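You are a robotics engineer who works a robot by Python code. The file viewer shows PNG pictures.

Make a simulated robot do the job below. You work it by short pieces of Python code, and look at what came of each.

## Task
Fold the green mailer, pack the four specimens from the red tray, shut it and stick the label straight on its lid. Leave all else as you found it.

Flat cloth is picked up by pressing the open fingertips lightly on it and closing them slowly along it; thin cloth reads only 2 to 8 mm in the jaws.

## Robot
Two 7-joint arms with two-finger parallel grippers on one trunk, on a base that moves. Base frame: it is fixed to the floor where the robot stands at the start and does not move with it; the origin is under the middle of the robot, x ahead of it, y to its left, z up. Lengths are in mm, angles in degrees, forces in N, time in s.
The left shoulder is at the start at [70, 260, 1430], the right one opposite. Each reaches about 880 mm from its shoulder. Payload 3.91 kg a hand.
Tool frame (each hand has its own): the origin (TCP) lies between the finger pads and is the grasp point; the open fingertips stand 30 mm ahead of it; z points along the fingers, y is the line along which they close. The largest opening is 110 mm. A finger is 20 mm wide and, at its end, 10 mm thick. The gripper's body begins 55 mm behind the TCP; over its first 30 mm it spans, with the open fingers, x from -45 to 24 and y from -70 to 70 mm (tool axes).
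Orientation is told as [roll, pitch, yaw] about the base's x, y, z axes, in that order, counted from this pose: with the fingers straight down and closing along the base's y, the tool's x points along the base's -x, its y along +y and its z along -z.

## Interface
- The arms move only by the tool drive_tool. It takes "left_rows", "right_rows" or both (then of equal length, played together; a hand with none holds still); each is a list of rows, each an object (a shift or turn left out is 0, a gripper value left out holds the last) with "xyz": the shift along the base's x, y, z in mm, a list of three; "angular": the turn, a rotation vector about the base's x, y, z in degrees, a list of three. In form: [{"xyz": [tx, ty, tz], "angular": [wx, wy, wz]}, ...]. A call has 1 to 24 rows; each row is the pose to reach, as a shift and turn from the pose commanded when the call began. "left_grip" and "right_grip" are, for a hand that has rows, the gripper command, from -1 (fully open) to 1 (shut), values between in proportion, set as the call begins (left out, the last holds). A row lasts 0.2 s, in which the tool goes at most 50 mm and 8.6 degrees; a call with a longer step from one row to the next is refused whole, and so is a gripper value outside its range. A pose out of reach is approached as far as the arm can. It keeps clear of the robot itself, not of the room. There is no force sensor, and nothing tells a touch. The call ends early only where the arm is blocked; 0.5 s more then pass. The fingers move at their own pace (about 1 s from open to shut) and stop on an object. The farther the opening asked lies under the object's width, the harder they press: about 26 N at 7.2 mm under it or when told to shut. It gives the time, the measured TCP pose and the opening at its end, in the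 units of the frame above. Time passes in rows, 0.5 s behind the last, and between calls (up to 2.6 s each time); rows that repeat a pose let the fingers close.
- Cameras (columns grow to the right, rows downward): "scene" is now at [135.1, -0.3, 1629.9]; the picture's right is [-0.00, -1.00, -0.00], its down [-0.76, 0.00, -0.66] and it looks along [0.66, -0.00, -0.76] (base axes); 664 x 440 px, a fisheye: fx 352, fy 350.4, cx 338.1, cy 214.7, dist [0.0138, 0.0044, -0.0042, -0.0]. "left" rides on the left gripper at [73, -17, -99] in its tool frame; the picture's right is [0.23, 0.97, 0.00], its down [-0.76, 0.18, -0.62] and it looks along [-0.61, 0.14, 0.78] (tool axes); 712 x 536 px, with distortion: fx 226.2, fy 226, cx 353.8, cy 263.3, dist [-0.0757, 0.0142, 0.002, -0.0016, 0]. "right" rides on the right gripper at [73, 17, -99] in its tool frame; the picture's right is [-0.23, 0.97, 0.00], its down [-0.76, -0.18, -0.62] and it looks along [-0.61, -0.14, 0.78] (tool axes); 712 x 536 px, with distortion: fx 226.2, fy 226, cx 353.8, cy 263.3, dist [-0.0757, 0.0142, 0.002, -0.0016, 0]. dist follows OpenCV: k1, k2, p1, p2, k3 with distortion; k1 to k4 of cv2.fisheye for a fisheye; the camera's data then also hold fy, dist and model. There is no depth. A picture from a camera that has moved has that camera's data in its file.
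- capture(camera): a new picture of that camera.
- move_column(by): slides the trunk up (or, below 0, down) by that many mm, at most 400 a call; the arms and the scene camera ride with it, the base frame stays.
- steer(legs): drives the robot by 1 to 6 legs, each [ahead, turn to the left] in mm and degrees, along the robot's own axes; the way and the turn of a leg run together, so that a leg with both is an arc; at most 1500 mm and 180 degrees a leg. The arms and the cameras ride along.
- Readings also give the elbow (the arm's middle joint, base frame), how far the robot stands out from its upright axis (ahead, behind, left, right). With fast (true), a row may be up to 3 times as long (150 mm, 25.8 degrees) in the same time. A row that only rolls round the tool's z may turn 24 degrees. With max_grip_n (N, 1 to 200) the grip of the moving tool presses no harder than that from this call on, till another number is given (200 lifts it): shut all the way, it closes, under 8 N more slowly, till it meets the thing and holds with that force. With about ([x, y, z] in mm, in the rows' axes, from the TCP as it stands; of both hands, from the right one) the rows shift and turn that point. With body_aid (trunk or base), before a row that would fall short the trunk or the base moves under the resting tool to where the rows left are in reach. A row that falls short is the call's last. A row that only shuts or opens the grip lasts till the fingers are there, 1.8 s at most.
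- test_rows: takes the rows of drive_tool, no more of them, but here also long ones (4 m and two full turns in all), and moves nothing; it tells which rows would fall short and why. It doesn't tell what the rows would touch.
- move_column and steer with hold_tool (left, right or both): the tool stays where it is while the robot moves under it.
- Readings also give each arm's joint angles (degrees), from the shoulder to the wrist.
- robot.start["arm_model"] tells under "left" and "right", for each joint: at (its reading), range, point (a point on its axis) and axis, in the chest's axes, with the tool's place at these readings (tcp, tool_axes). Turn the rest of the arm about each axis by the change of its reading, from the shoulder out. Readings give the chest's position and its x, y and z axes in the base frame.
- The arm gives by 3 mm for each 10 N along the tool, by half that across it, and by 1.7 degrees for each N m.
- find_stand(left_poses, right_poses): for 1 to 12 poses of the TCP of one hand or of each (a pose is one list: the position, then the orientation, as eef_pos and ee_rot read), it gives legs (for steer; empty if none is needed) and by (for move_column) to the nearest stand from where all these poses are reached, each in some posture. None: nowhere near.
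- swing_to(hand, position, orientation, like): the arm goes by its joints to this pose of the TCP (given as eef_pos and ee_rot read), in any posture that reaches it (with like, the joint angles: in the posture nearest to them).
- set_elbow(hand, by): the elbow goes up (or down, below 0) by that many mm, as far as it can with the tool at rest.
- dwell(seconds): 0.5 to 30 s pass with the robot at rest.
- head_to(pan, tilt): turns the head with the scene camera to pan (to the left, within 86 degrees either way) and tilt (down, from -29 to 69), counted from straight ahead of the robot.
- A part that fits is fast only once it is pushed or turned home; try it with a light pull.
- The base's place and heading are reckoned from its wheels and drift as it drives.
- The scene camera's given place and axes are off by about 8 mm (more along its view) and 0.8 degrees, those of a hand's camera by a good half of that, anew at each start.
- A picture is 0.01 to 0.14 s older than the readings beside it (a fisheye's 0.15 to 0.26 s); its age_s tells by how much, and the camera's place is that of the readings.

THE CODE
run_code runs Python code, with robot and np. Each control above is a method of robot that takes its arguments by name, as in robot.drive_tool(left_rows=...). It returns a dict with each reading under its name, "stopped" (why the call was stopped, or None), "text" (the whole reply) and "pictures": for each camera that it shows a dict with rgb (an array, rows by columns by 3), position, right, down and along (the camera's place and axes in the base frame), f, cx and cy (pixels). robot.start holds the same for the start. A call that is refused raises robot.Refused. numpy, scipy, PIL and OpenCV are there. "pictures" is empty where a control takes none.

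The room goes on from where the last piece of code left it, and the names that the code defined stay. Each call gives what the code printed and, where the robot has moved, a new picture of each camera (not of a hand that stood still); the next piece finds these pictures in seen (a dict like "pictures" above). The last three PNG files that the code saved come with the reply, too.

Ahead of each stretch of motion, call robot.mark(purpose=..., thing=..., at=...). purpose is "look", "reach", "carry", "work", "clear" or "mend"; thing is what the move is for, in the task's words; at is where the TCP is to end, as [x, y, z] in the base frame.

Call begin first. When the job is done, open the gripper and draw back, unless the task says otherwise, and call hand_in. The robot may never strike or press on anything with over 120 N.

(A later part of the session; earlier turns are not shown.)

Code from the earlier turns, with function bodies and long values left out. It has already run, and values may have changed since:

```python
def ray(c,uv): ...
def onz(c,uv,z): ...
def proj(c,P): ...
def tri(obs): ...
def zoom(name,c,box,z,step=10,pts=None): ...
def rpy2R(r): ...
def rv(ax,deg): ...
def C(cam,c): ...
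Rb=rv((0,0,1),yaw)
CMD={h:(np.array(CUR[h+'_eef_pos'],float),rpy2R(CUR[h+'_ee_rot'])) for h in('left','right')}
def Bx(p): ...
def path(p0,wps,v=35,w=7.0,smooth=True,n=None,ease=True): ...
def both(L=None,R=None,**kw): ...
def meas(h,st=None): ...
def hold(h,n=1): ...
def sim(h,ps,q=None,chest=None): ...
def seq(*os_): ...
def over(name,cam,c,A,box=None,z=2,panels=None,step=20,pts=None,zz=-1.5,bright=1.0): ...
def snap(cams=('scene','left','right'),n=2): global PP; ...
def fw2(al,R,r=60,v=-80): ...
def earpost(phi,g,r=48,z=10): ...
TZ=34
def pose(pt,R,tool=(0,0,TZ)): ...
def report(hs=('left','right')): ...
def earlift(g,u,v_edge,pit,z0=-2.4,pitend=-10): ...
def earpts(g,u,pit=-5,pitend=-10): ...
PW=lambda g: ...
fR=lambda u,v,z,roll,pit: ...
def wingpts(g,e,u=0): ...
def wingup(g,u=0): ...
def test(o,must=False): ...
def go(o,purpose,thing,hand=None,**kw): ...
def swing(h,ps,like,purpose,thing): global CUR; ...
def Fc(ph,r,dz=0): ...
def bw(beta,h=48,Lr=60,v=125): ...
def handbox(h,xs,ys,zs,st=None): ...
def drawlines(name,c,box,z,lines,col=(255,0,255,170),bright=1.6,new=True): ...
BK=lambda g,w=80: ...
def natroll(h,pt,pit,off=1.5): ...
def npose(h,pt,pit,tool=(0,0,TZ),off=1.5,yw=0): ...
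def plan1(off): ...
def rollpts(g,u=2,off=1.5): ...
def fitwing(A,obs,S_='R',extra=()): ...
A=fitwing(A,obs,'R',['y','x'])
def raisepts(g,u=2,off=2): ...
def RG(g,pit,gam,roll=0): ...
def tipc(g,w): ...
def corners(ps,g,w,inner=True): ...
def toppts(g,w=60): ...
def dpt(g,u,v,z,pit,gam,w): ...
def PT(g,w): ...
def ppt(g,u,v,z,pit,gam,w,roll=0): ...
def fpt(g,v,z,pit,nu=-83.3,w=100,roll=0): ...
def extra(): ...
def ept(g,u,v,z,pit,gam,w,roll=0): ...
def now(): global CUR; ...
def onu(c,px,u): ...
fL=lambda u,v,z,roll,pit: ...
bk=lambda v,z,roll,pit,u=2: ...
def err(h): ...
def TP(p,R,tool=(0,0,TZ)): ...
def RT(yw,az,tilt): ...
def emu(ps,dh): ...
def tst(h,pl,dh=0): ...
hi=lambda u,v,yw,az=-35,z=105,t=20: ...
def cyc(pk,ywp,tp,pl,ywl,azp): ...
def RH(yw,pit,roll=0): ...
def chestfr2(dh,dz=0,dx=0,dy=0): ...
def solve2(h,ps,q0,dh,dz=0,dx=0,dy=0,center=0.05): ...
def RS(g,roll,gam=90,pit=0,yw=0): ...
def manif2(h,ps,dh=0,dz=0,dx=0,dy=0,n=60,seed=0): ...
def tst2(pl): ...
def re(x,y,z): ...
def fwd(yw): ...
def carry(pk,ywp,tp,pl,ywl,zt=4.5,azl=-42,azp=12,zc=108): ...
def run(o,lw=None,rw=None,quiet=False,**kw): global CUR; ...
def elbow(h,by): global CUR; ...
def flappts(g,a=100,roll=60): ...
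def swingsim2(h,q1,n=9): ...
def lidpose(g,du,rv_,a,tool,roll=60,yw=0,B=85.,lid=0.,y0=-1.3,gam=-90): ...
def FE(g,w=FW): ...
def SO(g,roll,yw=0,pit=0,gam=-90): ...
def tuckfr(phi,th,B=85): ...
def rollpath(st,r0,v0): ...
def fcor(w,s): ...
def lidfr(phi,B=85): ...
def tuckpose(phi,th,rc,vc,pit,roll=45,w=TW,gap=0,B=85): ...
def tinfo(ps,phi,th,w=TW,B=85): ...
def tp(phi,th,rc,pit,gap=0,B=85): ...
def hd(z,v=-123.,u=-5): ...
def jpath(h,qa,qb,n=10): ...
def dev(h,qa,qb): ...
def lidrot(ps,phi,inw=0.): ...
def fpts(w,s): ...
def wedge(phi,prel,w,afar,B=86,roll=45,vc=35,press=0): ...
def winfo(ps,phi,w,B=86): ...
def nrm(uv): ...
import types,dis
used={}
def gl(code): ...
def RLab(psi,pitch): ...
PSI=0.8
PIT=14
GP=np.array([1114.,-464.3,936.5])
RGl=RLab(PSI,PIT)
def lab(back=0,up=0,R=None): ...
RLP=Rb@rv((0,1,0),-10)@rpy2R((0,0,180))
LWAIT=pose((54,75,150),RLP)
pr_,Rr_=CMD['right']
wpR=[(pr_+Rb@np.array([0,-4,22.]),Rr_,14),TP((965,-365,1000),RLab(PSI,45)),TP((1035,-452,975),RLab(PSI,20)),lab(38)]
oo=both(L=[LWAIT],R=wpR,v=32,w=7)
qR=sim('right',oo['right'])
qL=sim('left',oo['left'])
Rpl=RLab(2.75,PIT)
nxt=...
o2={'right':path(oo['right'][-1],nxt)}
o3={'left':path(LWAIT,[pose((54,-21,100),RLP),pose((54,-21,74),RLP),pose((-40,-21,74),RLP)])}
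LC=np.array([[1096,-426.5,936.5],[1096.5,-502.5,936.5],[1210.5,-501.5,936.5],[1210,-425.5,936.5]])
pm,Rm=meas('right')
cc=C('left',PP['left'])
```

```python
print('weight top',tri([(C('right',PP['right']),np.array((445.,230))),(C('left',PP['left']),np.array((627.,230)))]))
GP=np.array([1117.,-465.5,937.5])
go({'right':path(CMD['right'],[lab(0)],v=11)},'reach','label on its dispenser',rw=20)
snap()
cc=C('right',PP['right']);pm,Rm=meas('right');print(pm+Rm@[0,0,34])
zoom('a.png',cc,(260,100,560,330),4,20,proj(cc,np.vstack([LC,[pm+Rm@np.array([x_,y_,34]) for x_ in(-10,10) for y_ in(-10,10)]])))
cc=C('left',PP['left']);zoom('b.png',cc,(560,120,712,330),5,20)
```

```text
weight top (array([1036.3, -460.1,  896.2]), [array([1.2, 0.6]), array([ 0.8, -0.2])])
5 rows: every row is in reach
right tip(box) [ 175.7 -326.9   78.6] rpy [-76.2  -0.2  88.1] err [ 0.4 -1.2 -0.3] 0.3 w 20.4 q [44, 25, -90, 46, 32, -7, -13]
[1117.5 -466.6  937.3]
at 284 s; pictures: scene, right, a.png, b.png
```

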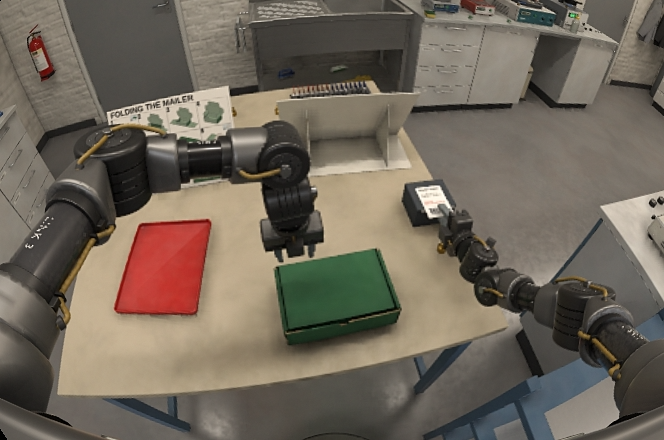

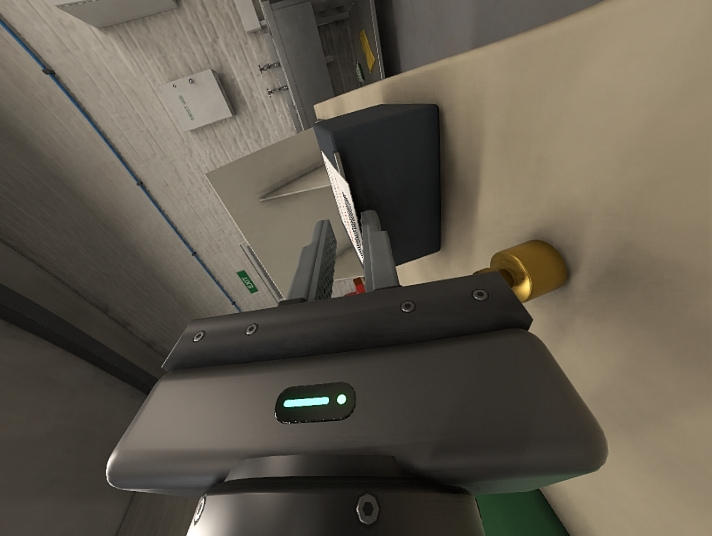

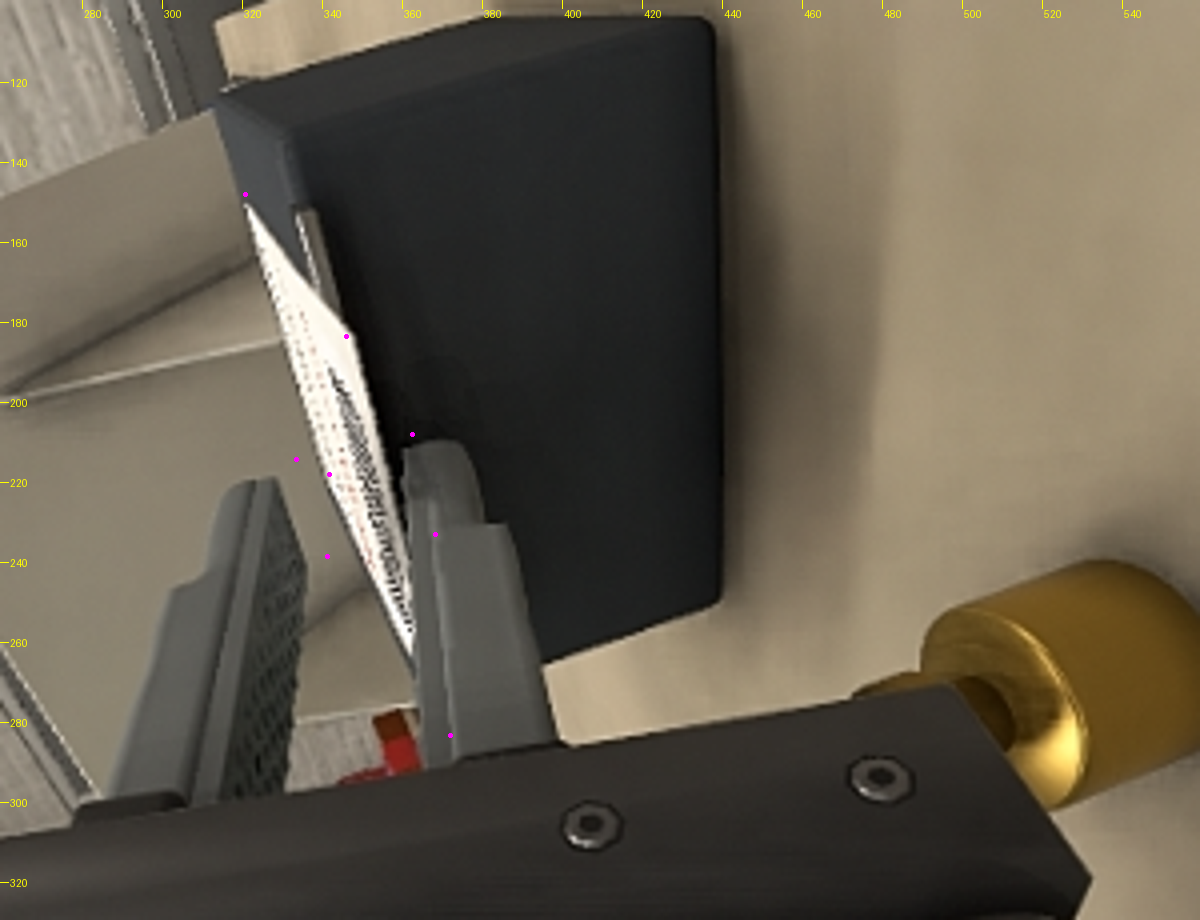

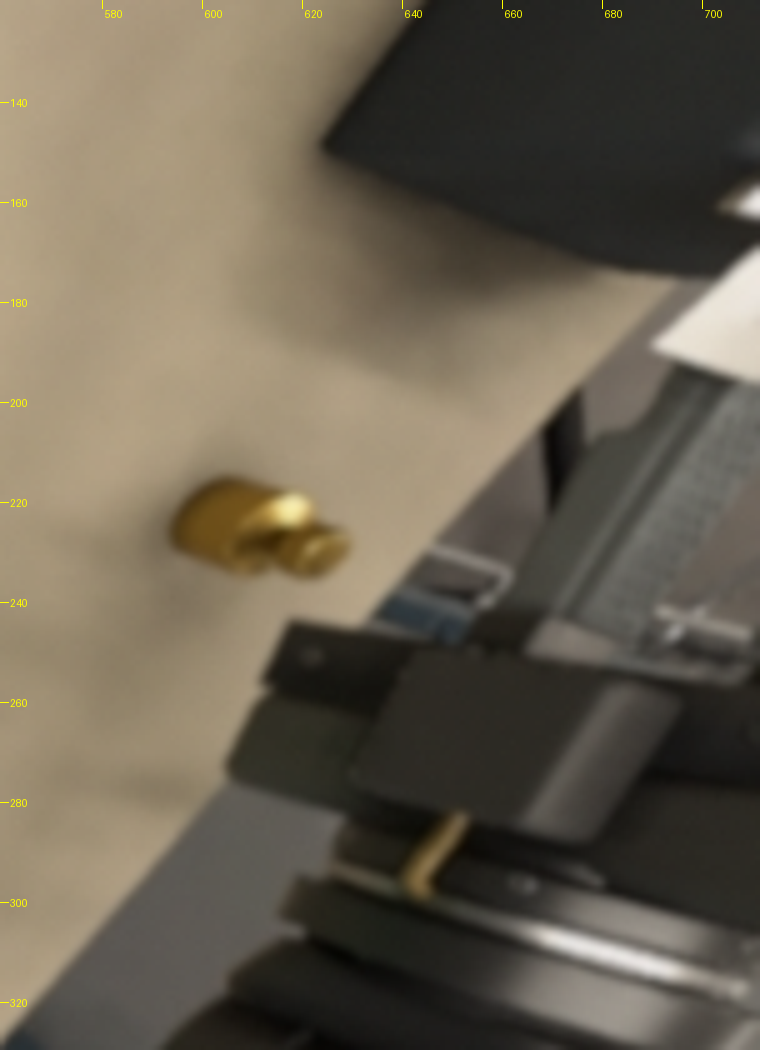

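```python
go(hold('right',1),'reach','label on its dispenser',rw=0)
snap()
cc=C('right',PP['right']);pm,Rm=meas('right');print(pm+Rm@[0,0,34])
zoom('a.png',cc,(280,110,440,320),5,20,proj(cc,LC))
cc=C('scene',PP['scene']);zoom('b.png',cc,(390,165,490,265),8,20,proj(cc,LC))
```

```text
1 rows: every row is in reach
right tip(box) [ 175.9 -327.1   78.6] rpy [-76.2  -0.2  88.1] err [ 0.6 -1.4 -0.3] 0.3 w 0.3 q [44, 25, -90, 46, 32, -7, -13]
[1117.7 -466.8  937.3]
at 285 s; pictures: scene, right, a.png, b.png
```

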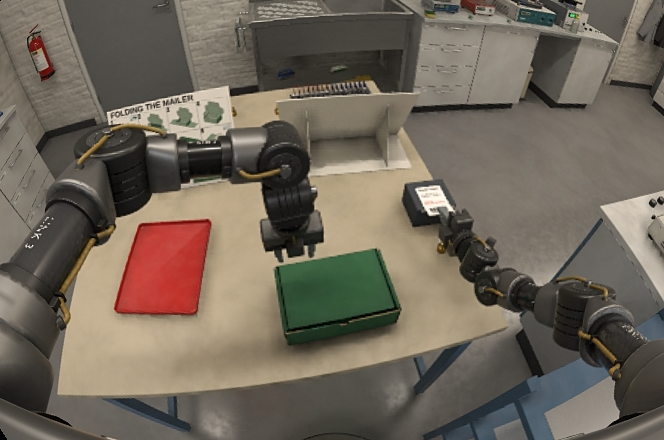

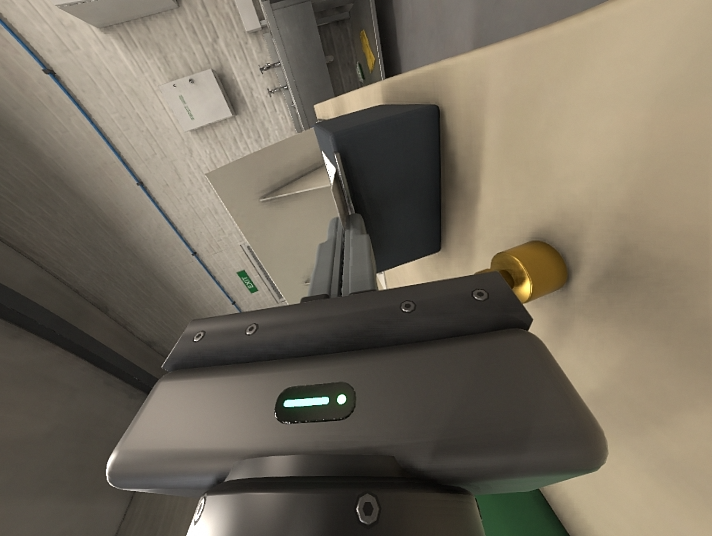

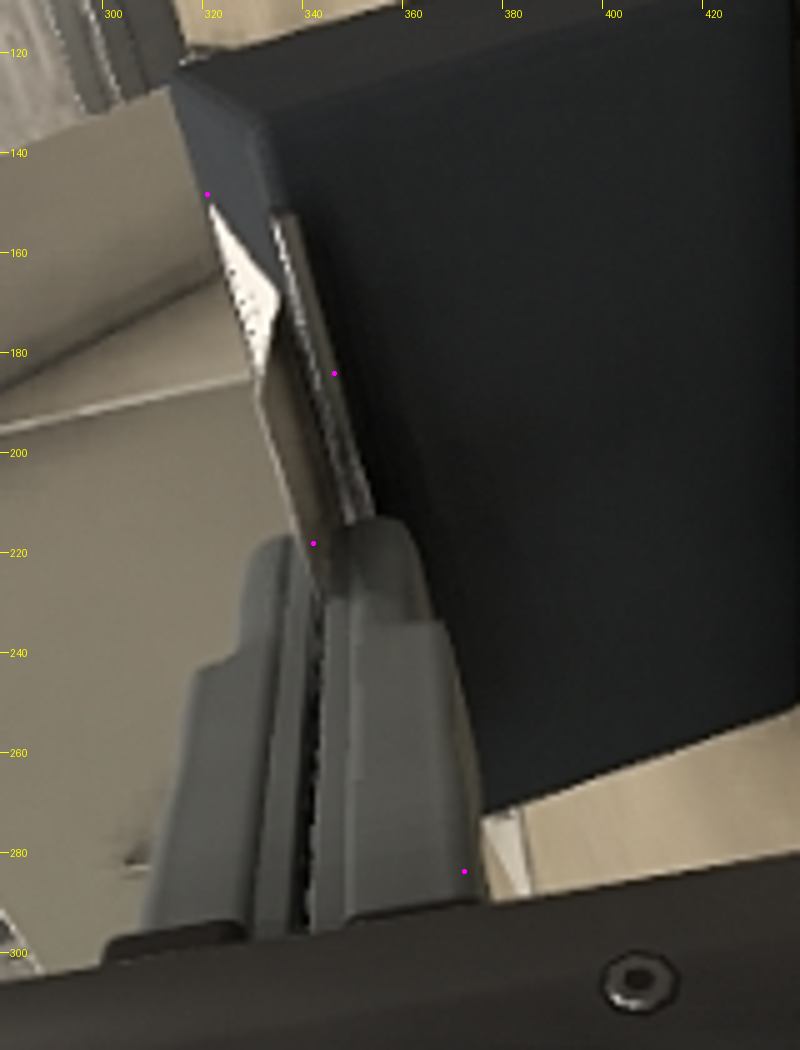

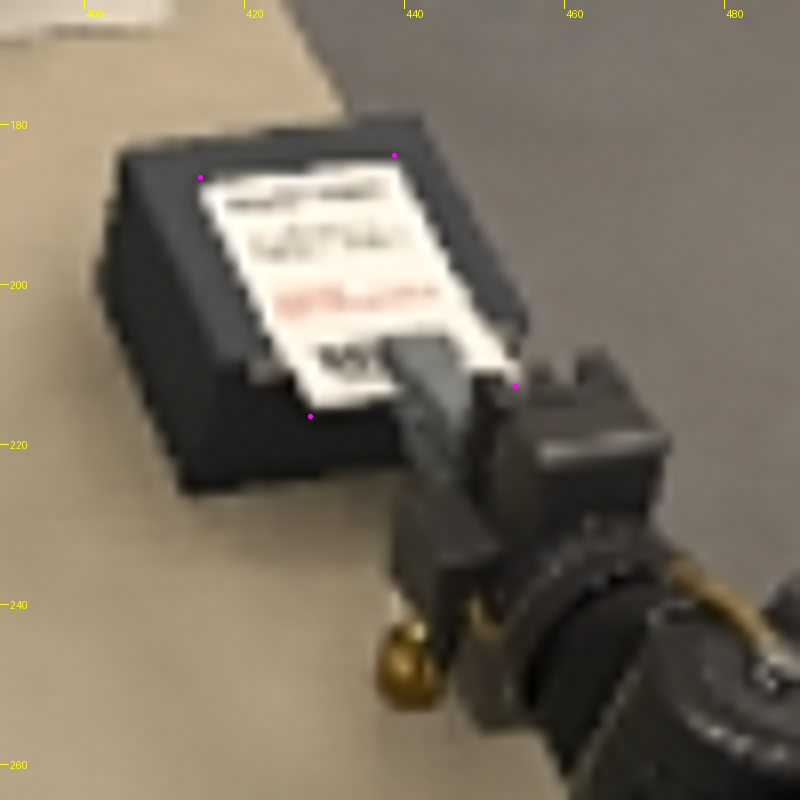

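```python
def peel(l,beta,up=0):
    xf=1117.+l;b_=np.radians(beta);return TP((xf-l*np.cos(b_),-465.5+0.014*(l-l*np.cos(b_)),936.5+l*np.sin(b_)+up),RLab(PSI,beta-4))
PW=[peel(22,26),peel(34,35),peel(48,41),peel(62,44)]
PW2=[peel(78,45),peel(94,45),peel(94,45,25)]
o={'right':path(CMD['right'],PW,v=8,w=4)}
test(seq(o,{'right':PW2}),True)
go(o,'work','label, peeled off its dispenser')
snap()
cc=C('right',PP['right']);pm,Rm=meas('right');print(pm+Rm@[0,0,34])
zoom('a.png',cc,(240,80,480,320),4,20,proj(cc,LC))
cc=C('scene',PP['scene']);zoom('b.png',cc,(390,150,490,265),8,20,proj(cc,LC))
cc=C('left',PP['left']);zoom('c.png',cc,(560,20,712,260),4,20)
```

```text
13 rows: every row is in reach
10 rows: every row is in reach
right tip(box) [ 190.8 -325.8  119.1] rpy [-50.2  -0.1  87.9] err [-1.8  0.6 -1.8] 0.2 w 0.2 q [60, 32, -87, 64, -13, -23, -2]
[1132.6 -464.7  977.8]
at 287 s; pictures: scene, right, a.png, b.png, c.png
```

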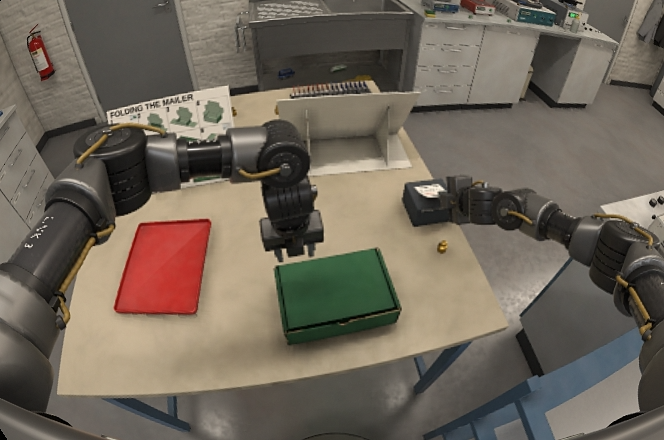

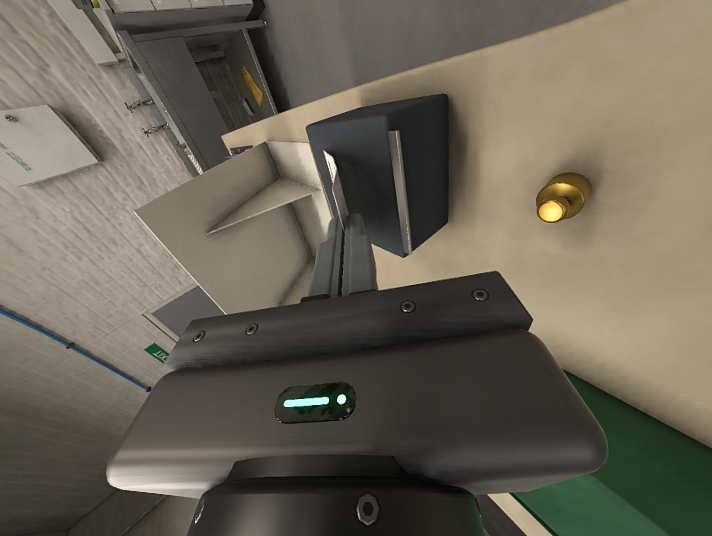

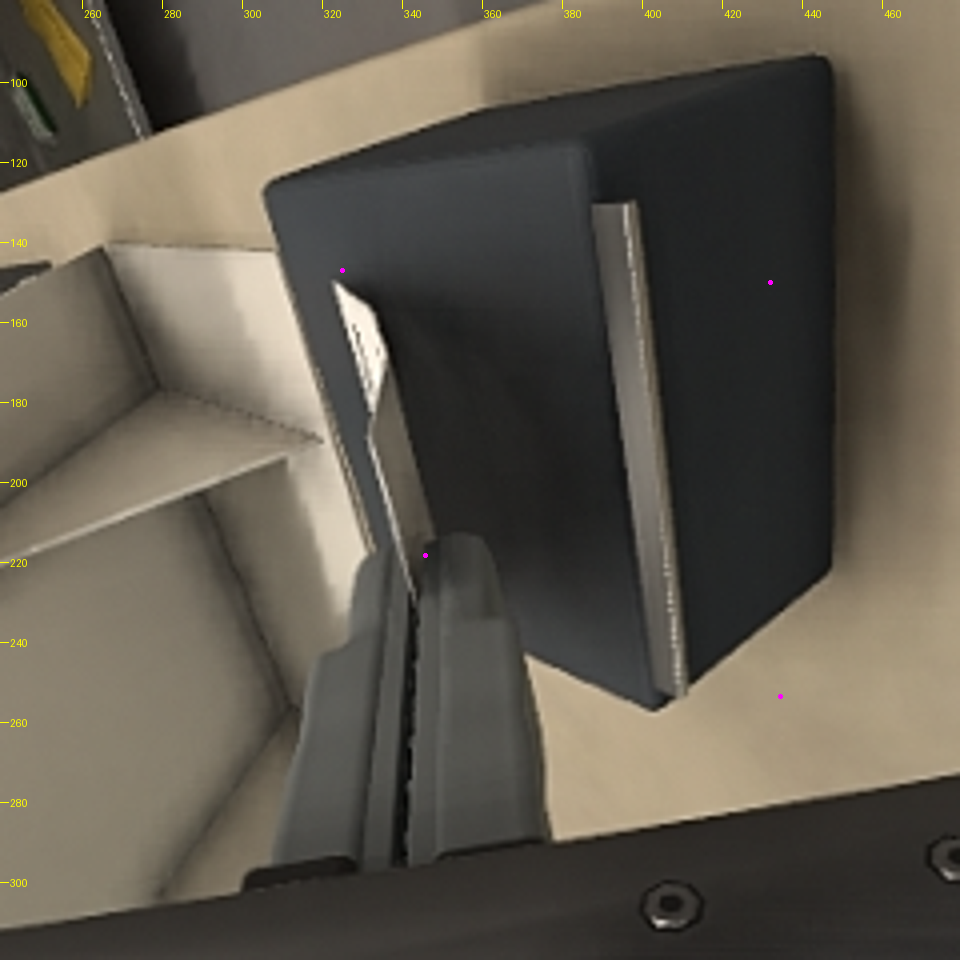

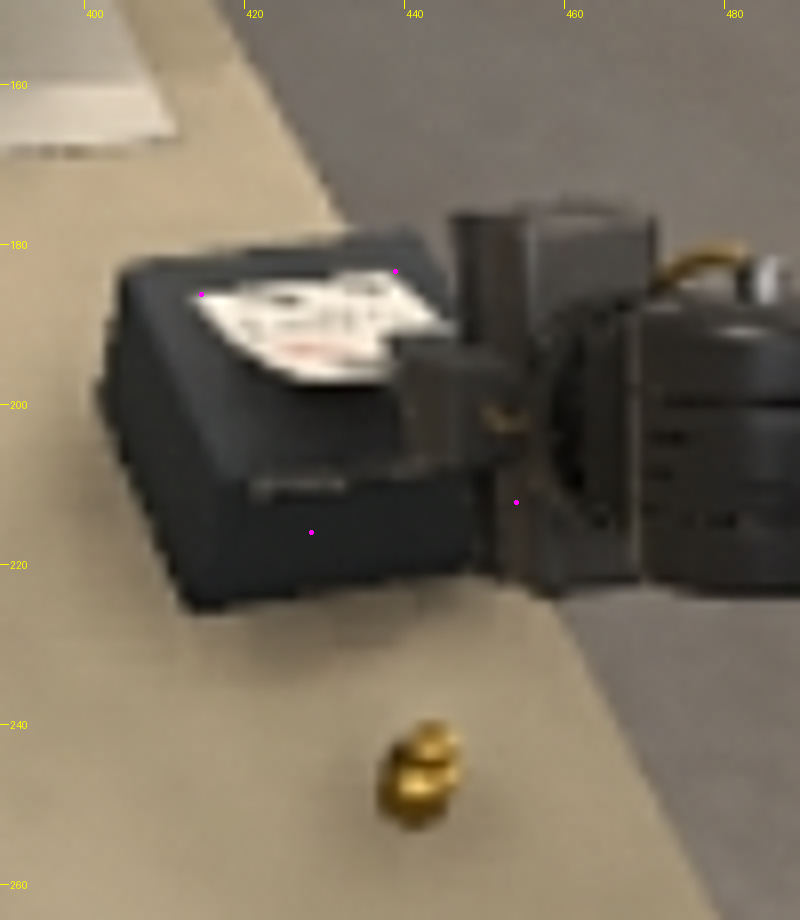

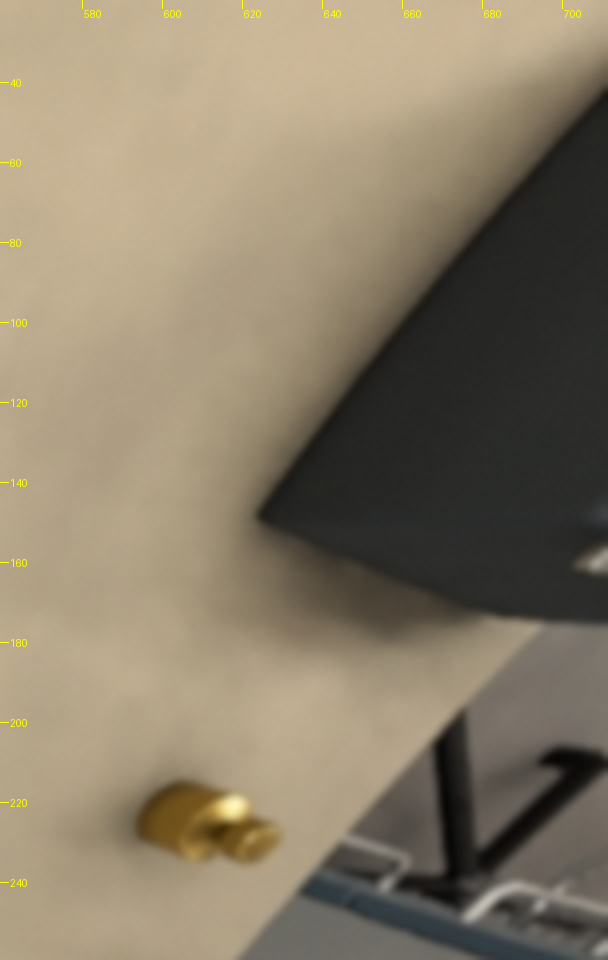

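```python
PW2=[peel(78,45),peel(94,45),TP((1138,-462,1028),RLab(PSI,34))]
go({'right':path(CMD['right'],PW2,v=10,w=4)},'work','label, peeled off its dispenser')
snap()
cc=C('right',PP['right']);pm,Rm=meas('right');print(pm+Rm@[0,0,34])
zoom('a.png',cc,(240,80,480,320),4,20)
cc=C('scene',PP['scene']);zoom('b.png',cc,(390,140,500,250),8,20)
```

```text
6 rows: every row is in reach
right tip(box) [ 195.6 -323.7  169.5] rpy [-55.9   0.   87.9] err [-0.7 -0.3  0.3] 0.1 w 0.2 q [61, 36, -86, 72, -10, -27, -4]
[1137.3 -462.4 1028.2]
at 289 s; pictures: scene, right, a.png, b.png
```

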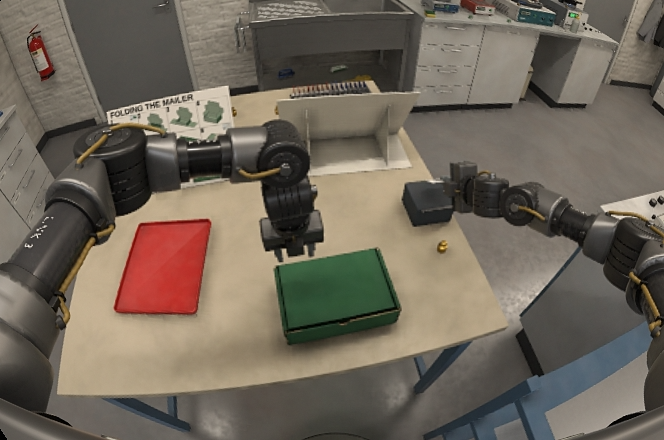

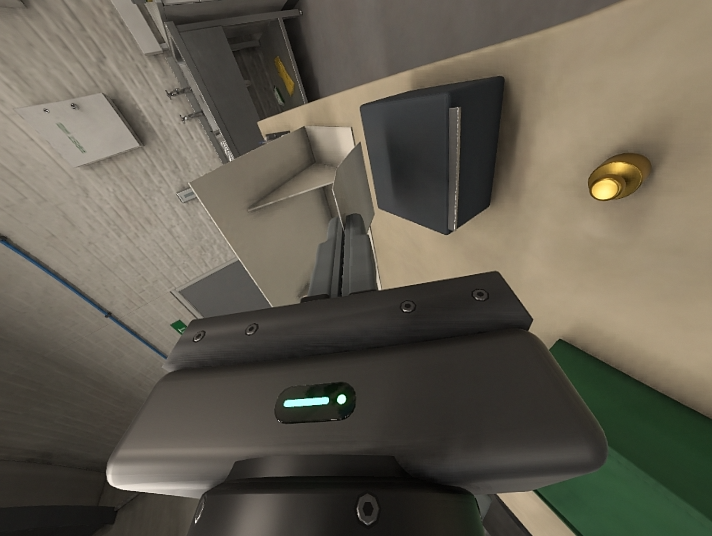

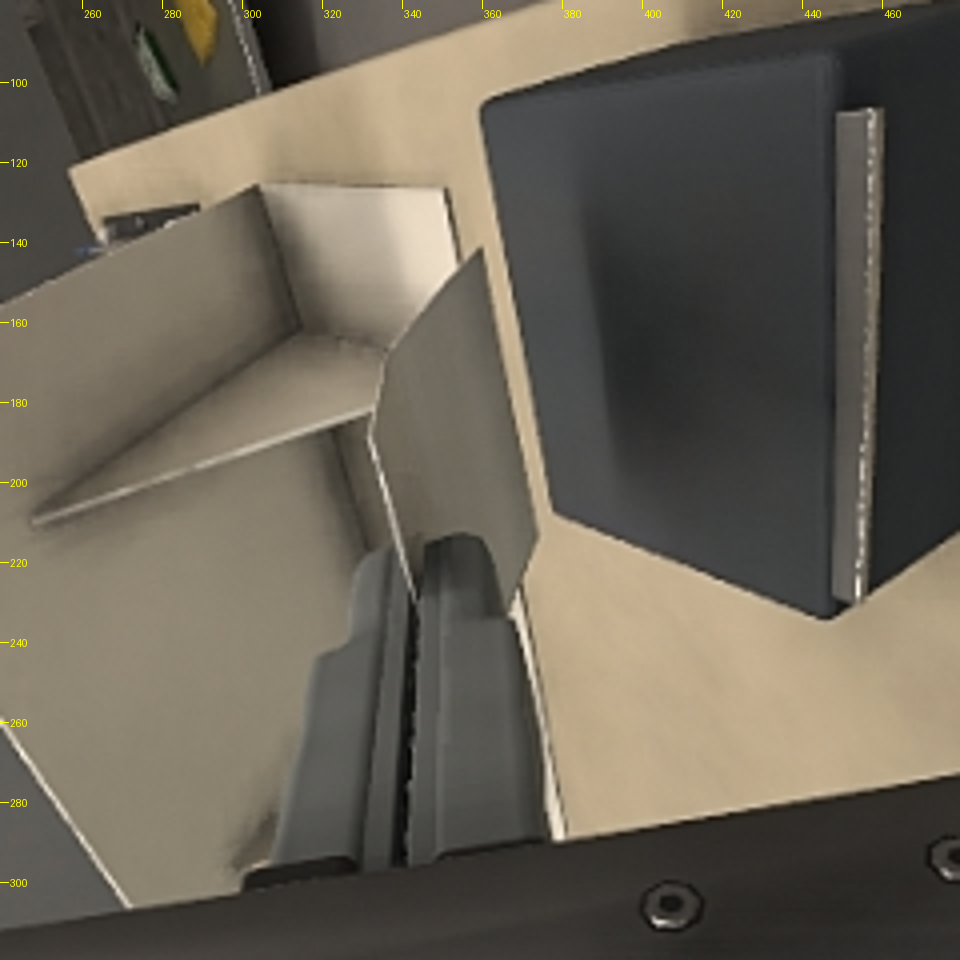

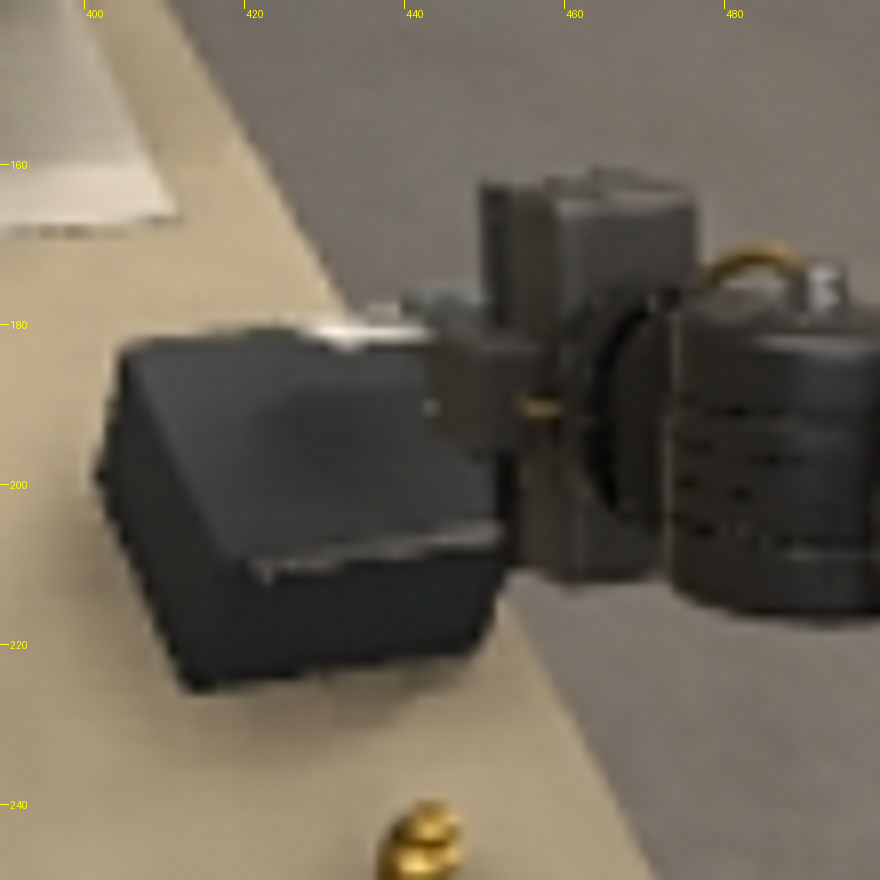

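```python
cc=C('right',PP['right']);pm,Rm=meas('right')
def ontool(uv,x0):
    d_=Rm.T@ray(cc,np.array(uv,float))[0];o_=Rm.T@(np.array(cc['position'])-pm);return o_+d_*(x0-o_[0])/d_[0]
zoom('a.png',cc,(320,130,390,240),9,10)
for x0 in(34,35.5,37):
    E_=np.array([ontool(uv,x0) for uv in[(331.8,188.5),(335.5,167.5),(346,153),(359.5,140.8)]]);fl=ontool((373.8,213.5),x0-76)
    print(x0,E_.round(1).tolist(),'len',np.linalg.norm(np.diff(E_,axis=0),axis=1).round(1),'farL',fl.round(1))
```

```text
34 [[34.0, -2.1, 15.6], [34.0, -2.7, 55.4], [34.0, 3.7, 90.9], [34.0, 15.7, 127.3]] len [39.8 36.1 38.3] farL [-42.   15.4 125.3]
35.5 [[35.5, -1.3, 11.2], [35.5, -1.9, 49.6], [35.5, 4.3, 83.8], [35.5, 15.8, 118.9]] len [38.4 34.8 36.9] farL [-40.5  15.4 122.4]
37 [[37.0, -0.5, 6.9], [37.0, -1.0, 43.8], [37.0, 4.9, 76.7], [37.0, 16.0, 110.5]] len [36.9 33.5 35.6] farL [-39.   15.5 119.5]
at 289 s; pictures: a.png
```

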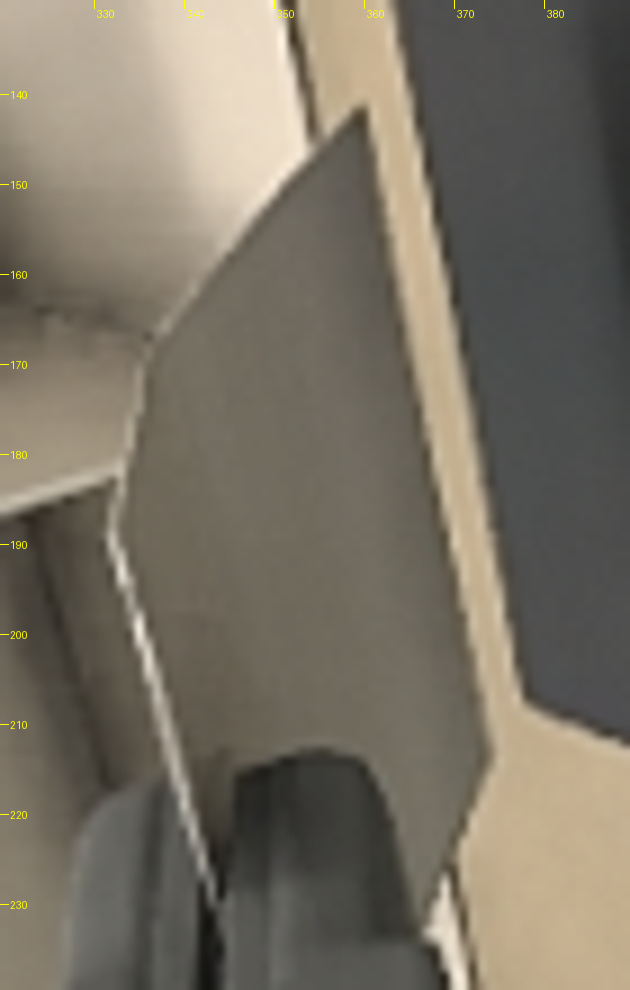

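```python
YB=2.75
def place(u,z,pitch=24,v=-21.): return pose((u,v,z),RLab(YB,pitch),(-3,0,TZ))
wp=[TP((1040,-345,1040),RLab(1.8,28)),place(5,168,24,-60),place(-9,145)]
o={'right':path(CMD['right'],wp,v=30,w=5)}
test(seq(o,{'right':[place(-20,109),place(-25,90),place(-70,112)]}),True)
go(o,'carry','label, to the lid of the mailer')
snap()
TG=np.array([(-48,17,77),(-48,-59,77),(66,-59,77),(66,17,77)],float)
over('a.png','scene',PP['scene'],A,(260,220,420,360),6,panels=['lid'],pts=TG)
over('b.png','left',PP['left'],A,(260,120,600,360),3,panels=['lid'],pts=TG)
over('c.png','right',PP['right'],A,(240,60,520,330),3.5,panels=['lid'],pts=TG)
```

```text
17 rows: every row is in reach
14 rows: every row is in reach
right tip(box) [ -9.7 -20.7 146. ] rpy [-65.9  -0.1  90.1] err [-0.6  3.2  1.1] 0.2 w 0.2 q [27, 14, -93, 104, 74, -49, -81]
at 292 s; pictures: scene, right, a.png, b.png, c.png
```

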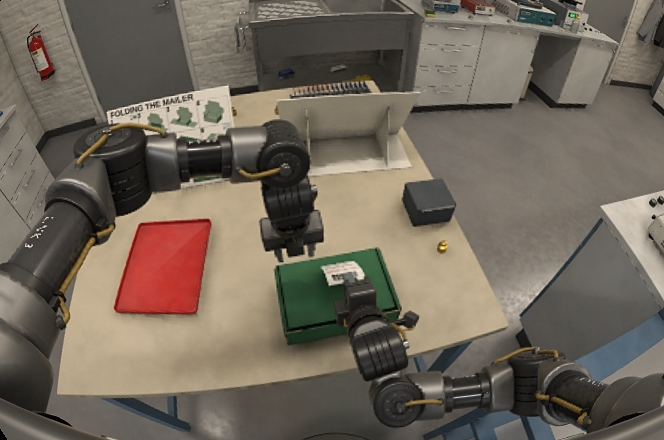

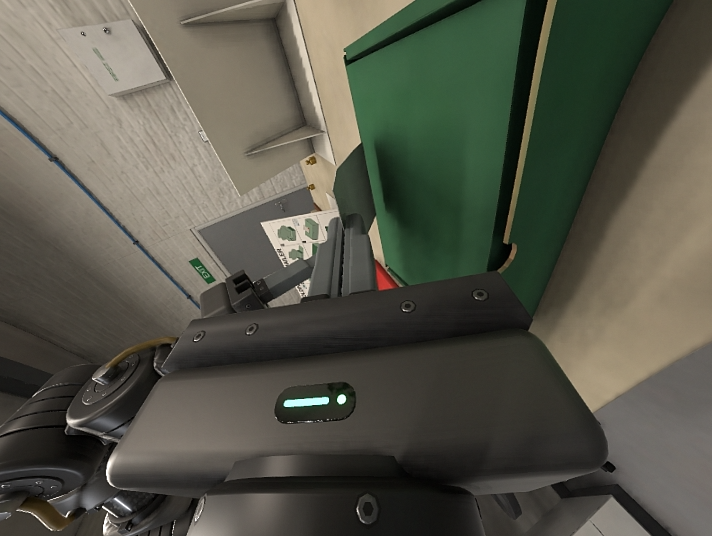

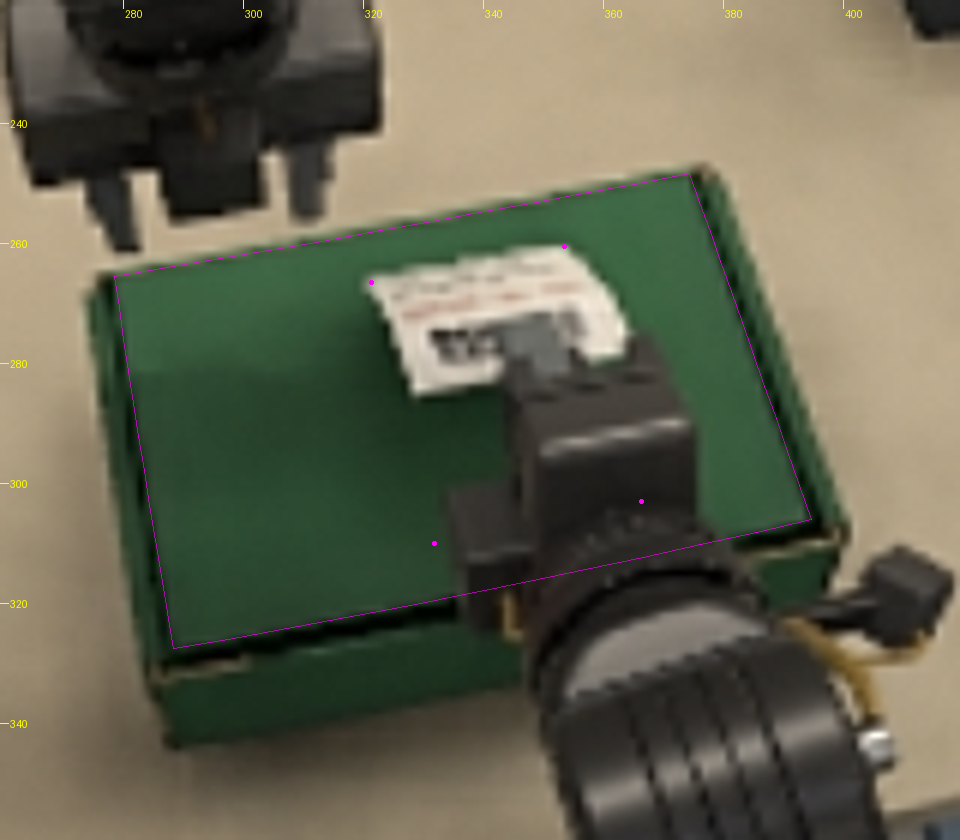

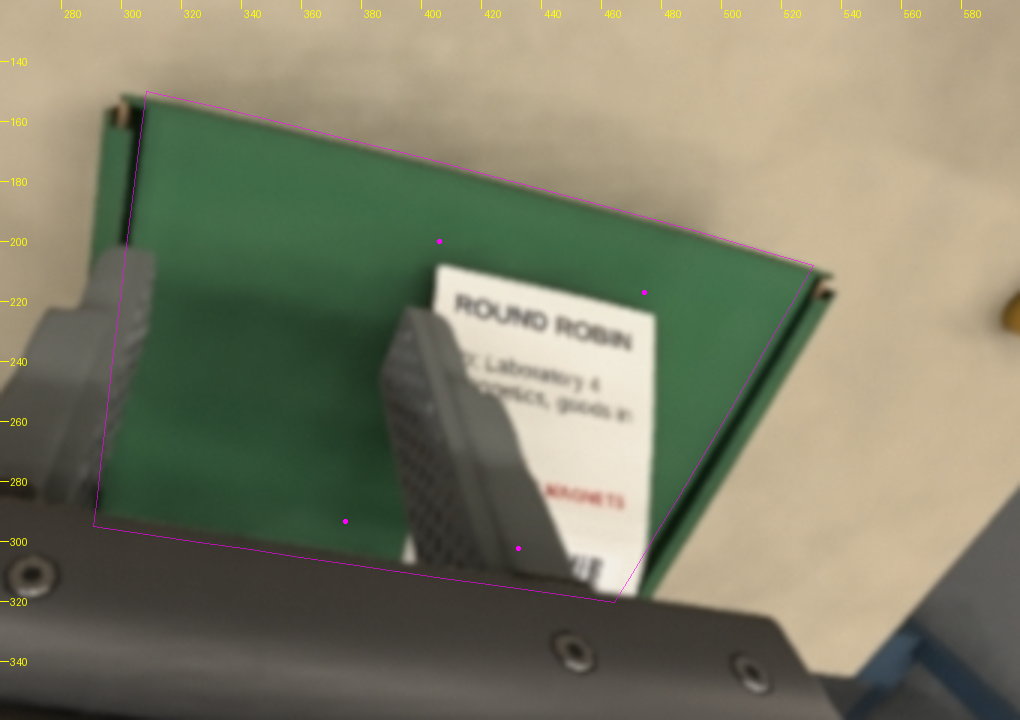

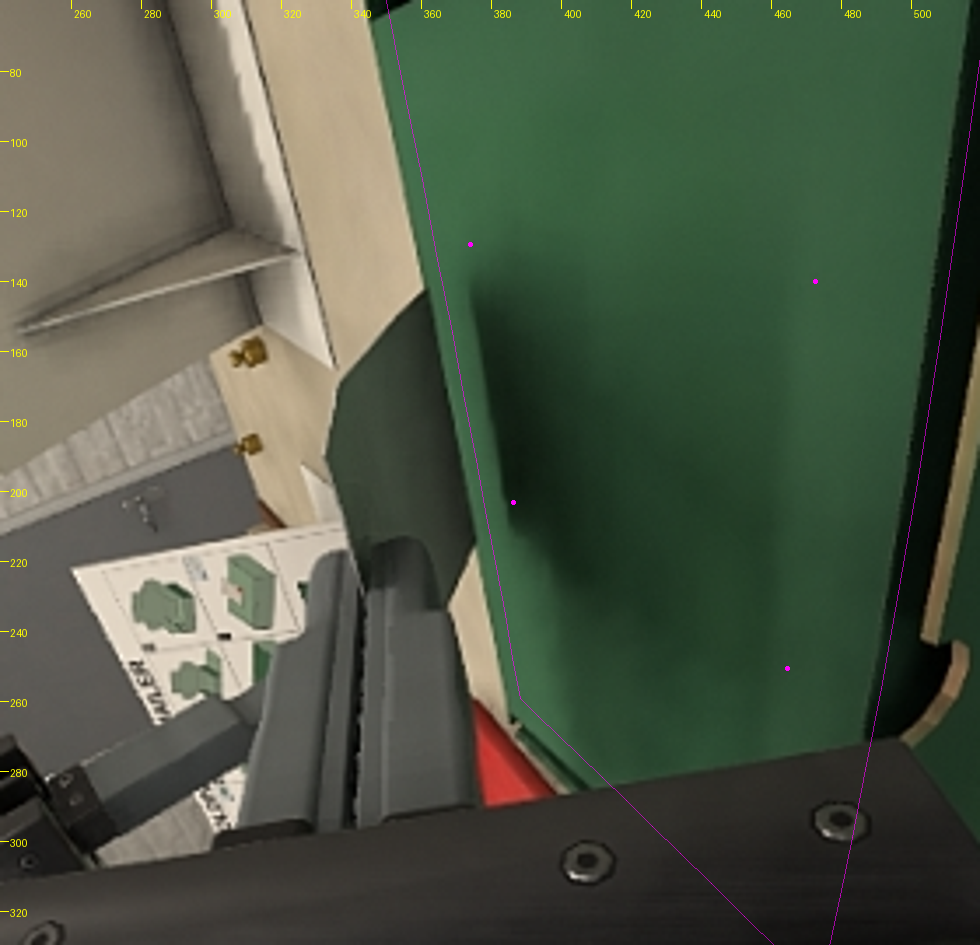

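```python
cl_,cr_=C('left',PP['left']),C('right',PP['right'])
zoom('a.png',cr_,(330,35,400,150),8,10)
res={}
for k_,a_,b_ in [('labFL',(405.3,207.3),(375.5,215)),('labFR',(477.8,224.2),(361,142.2)),('backL',(299.8,150.5),(385.3,264.5)),('backR',(537.2,211),(344.0,62.5))]:
    P_,r_=tri([(cl_,np.array(a_)),(cr_,np.array(b_))]);res[k_]=Bx(P_);print(k_,Bx(P_).round(1),r_)
for a_,b_ in(('labFL','labFR'),('backL','backR')):
    d_=res[a_]-res[b_];print(a_,'yaw',round(-np.degrees(np.arctan2(d_[0],d_[1])),2),'len',round(np.linalg.norm(d_),1))
zl=(res['labFL'][2]+res['labFR'][2])/2+858.7
print('left cam only', Bx(onz(cl_,np.array([(405.3,207.3),(477.8,224.2)]),zl)).round(1),Bx(onz(cl_,np.array([(299.8,150.5),(537.2,211)]),858.7+77.5)).round(1))
```

```text
labFL [62.3 22.1 94.5] [array([-1.2,  0.4]), array([-0.5, -0.8])]
labFR [ 63.  -53.4  94.1] [array([-1.,  0.]), array([-0.8, -0.7])]
backL [ 88.1 120.2  82.9] [array([ 0.1, -0. ]), array([0. , 0.1])]
backR [  88.8 -116.1   84. ] [array([-2.1, -0.3]), array([-1.9, -1.4])]
labFL yaw 0.53 len 75.4
backL yaw 0.19 len 236.3
Traceback (most recent call last):
  File "code194", line 9, in <module>
    print('left cam only', Bx(onz(cl_,np.array([(405.3,207.3),(477.8,224.2)]),zl)).round(1),Bx(onz(cl_,np.array([(299.8,150.5),(537.2,211)]),858.7+77.5)).round(1))
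                           ~~^^^^^^^^^^^^^^^^^^^^^^^^^^^^^^^^^^^^^^^^^^^^^^^^^^^^^
  File "code13", line 7, in Bx
    def Bx(p): return Rb.T@(np.array(p,float)-ctr)
                      ~~~~^^~~~~~~~~~~~~~~~~~~~~~~
ValueError: matmul: Input operand 1 has a mismatch in its core dimension 0, with gufunc signature (n?,k),(k,m?)->(n?,m?) (size 2 is different from 3)
at 292 s; pictures: a.png
```

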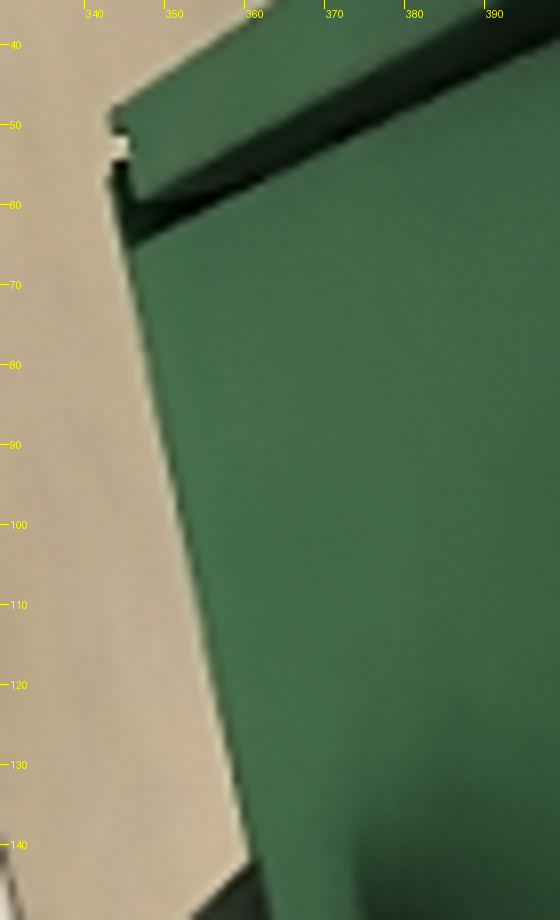

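```python
VL=-23.5
wp=[place(-6.5,132,24,VL),place(-12,122,24,VL),place(-16.5,111,24,VL),place(-21.5,93,24,VL)]
go({'right':path(CMD['right'],wp,v=7,w=5)},'carry','label, onto the lid of the mailer')
snap()
TG=np.array([(-48,18,79),(-48,-58,79),(66,-58,79),(66,18,79)],float)
over('a.png','scene',PP['scene'],A,(260,220,420,360),6,panels=['lid'],pts=TG)
over('b.png','left',PP['left'],A,(260,120,600,360),3,panels=['lid'],pts=TG)
over('c.png','right',PP['right'],A,(280,100,440,320),5,panels=['lid'],pts=TG,bright=1.4)
```

```text
9 rows: every row is in reach
right tip(box) [-21.6 -26.8  94.5] rpy [-66.   -0.2  90.1] err [-0.1 -0.5  1.5] 0.2 w 0.2 q [22, 15, -90, 96, 66, -42, -72]
at 295 s; pictures: scene, right, a.png, b.png, c.png
```

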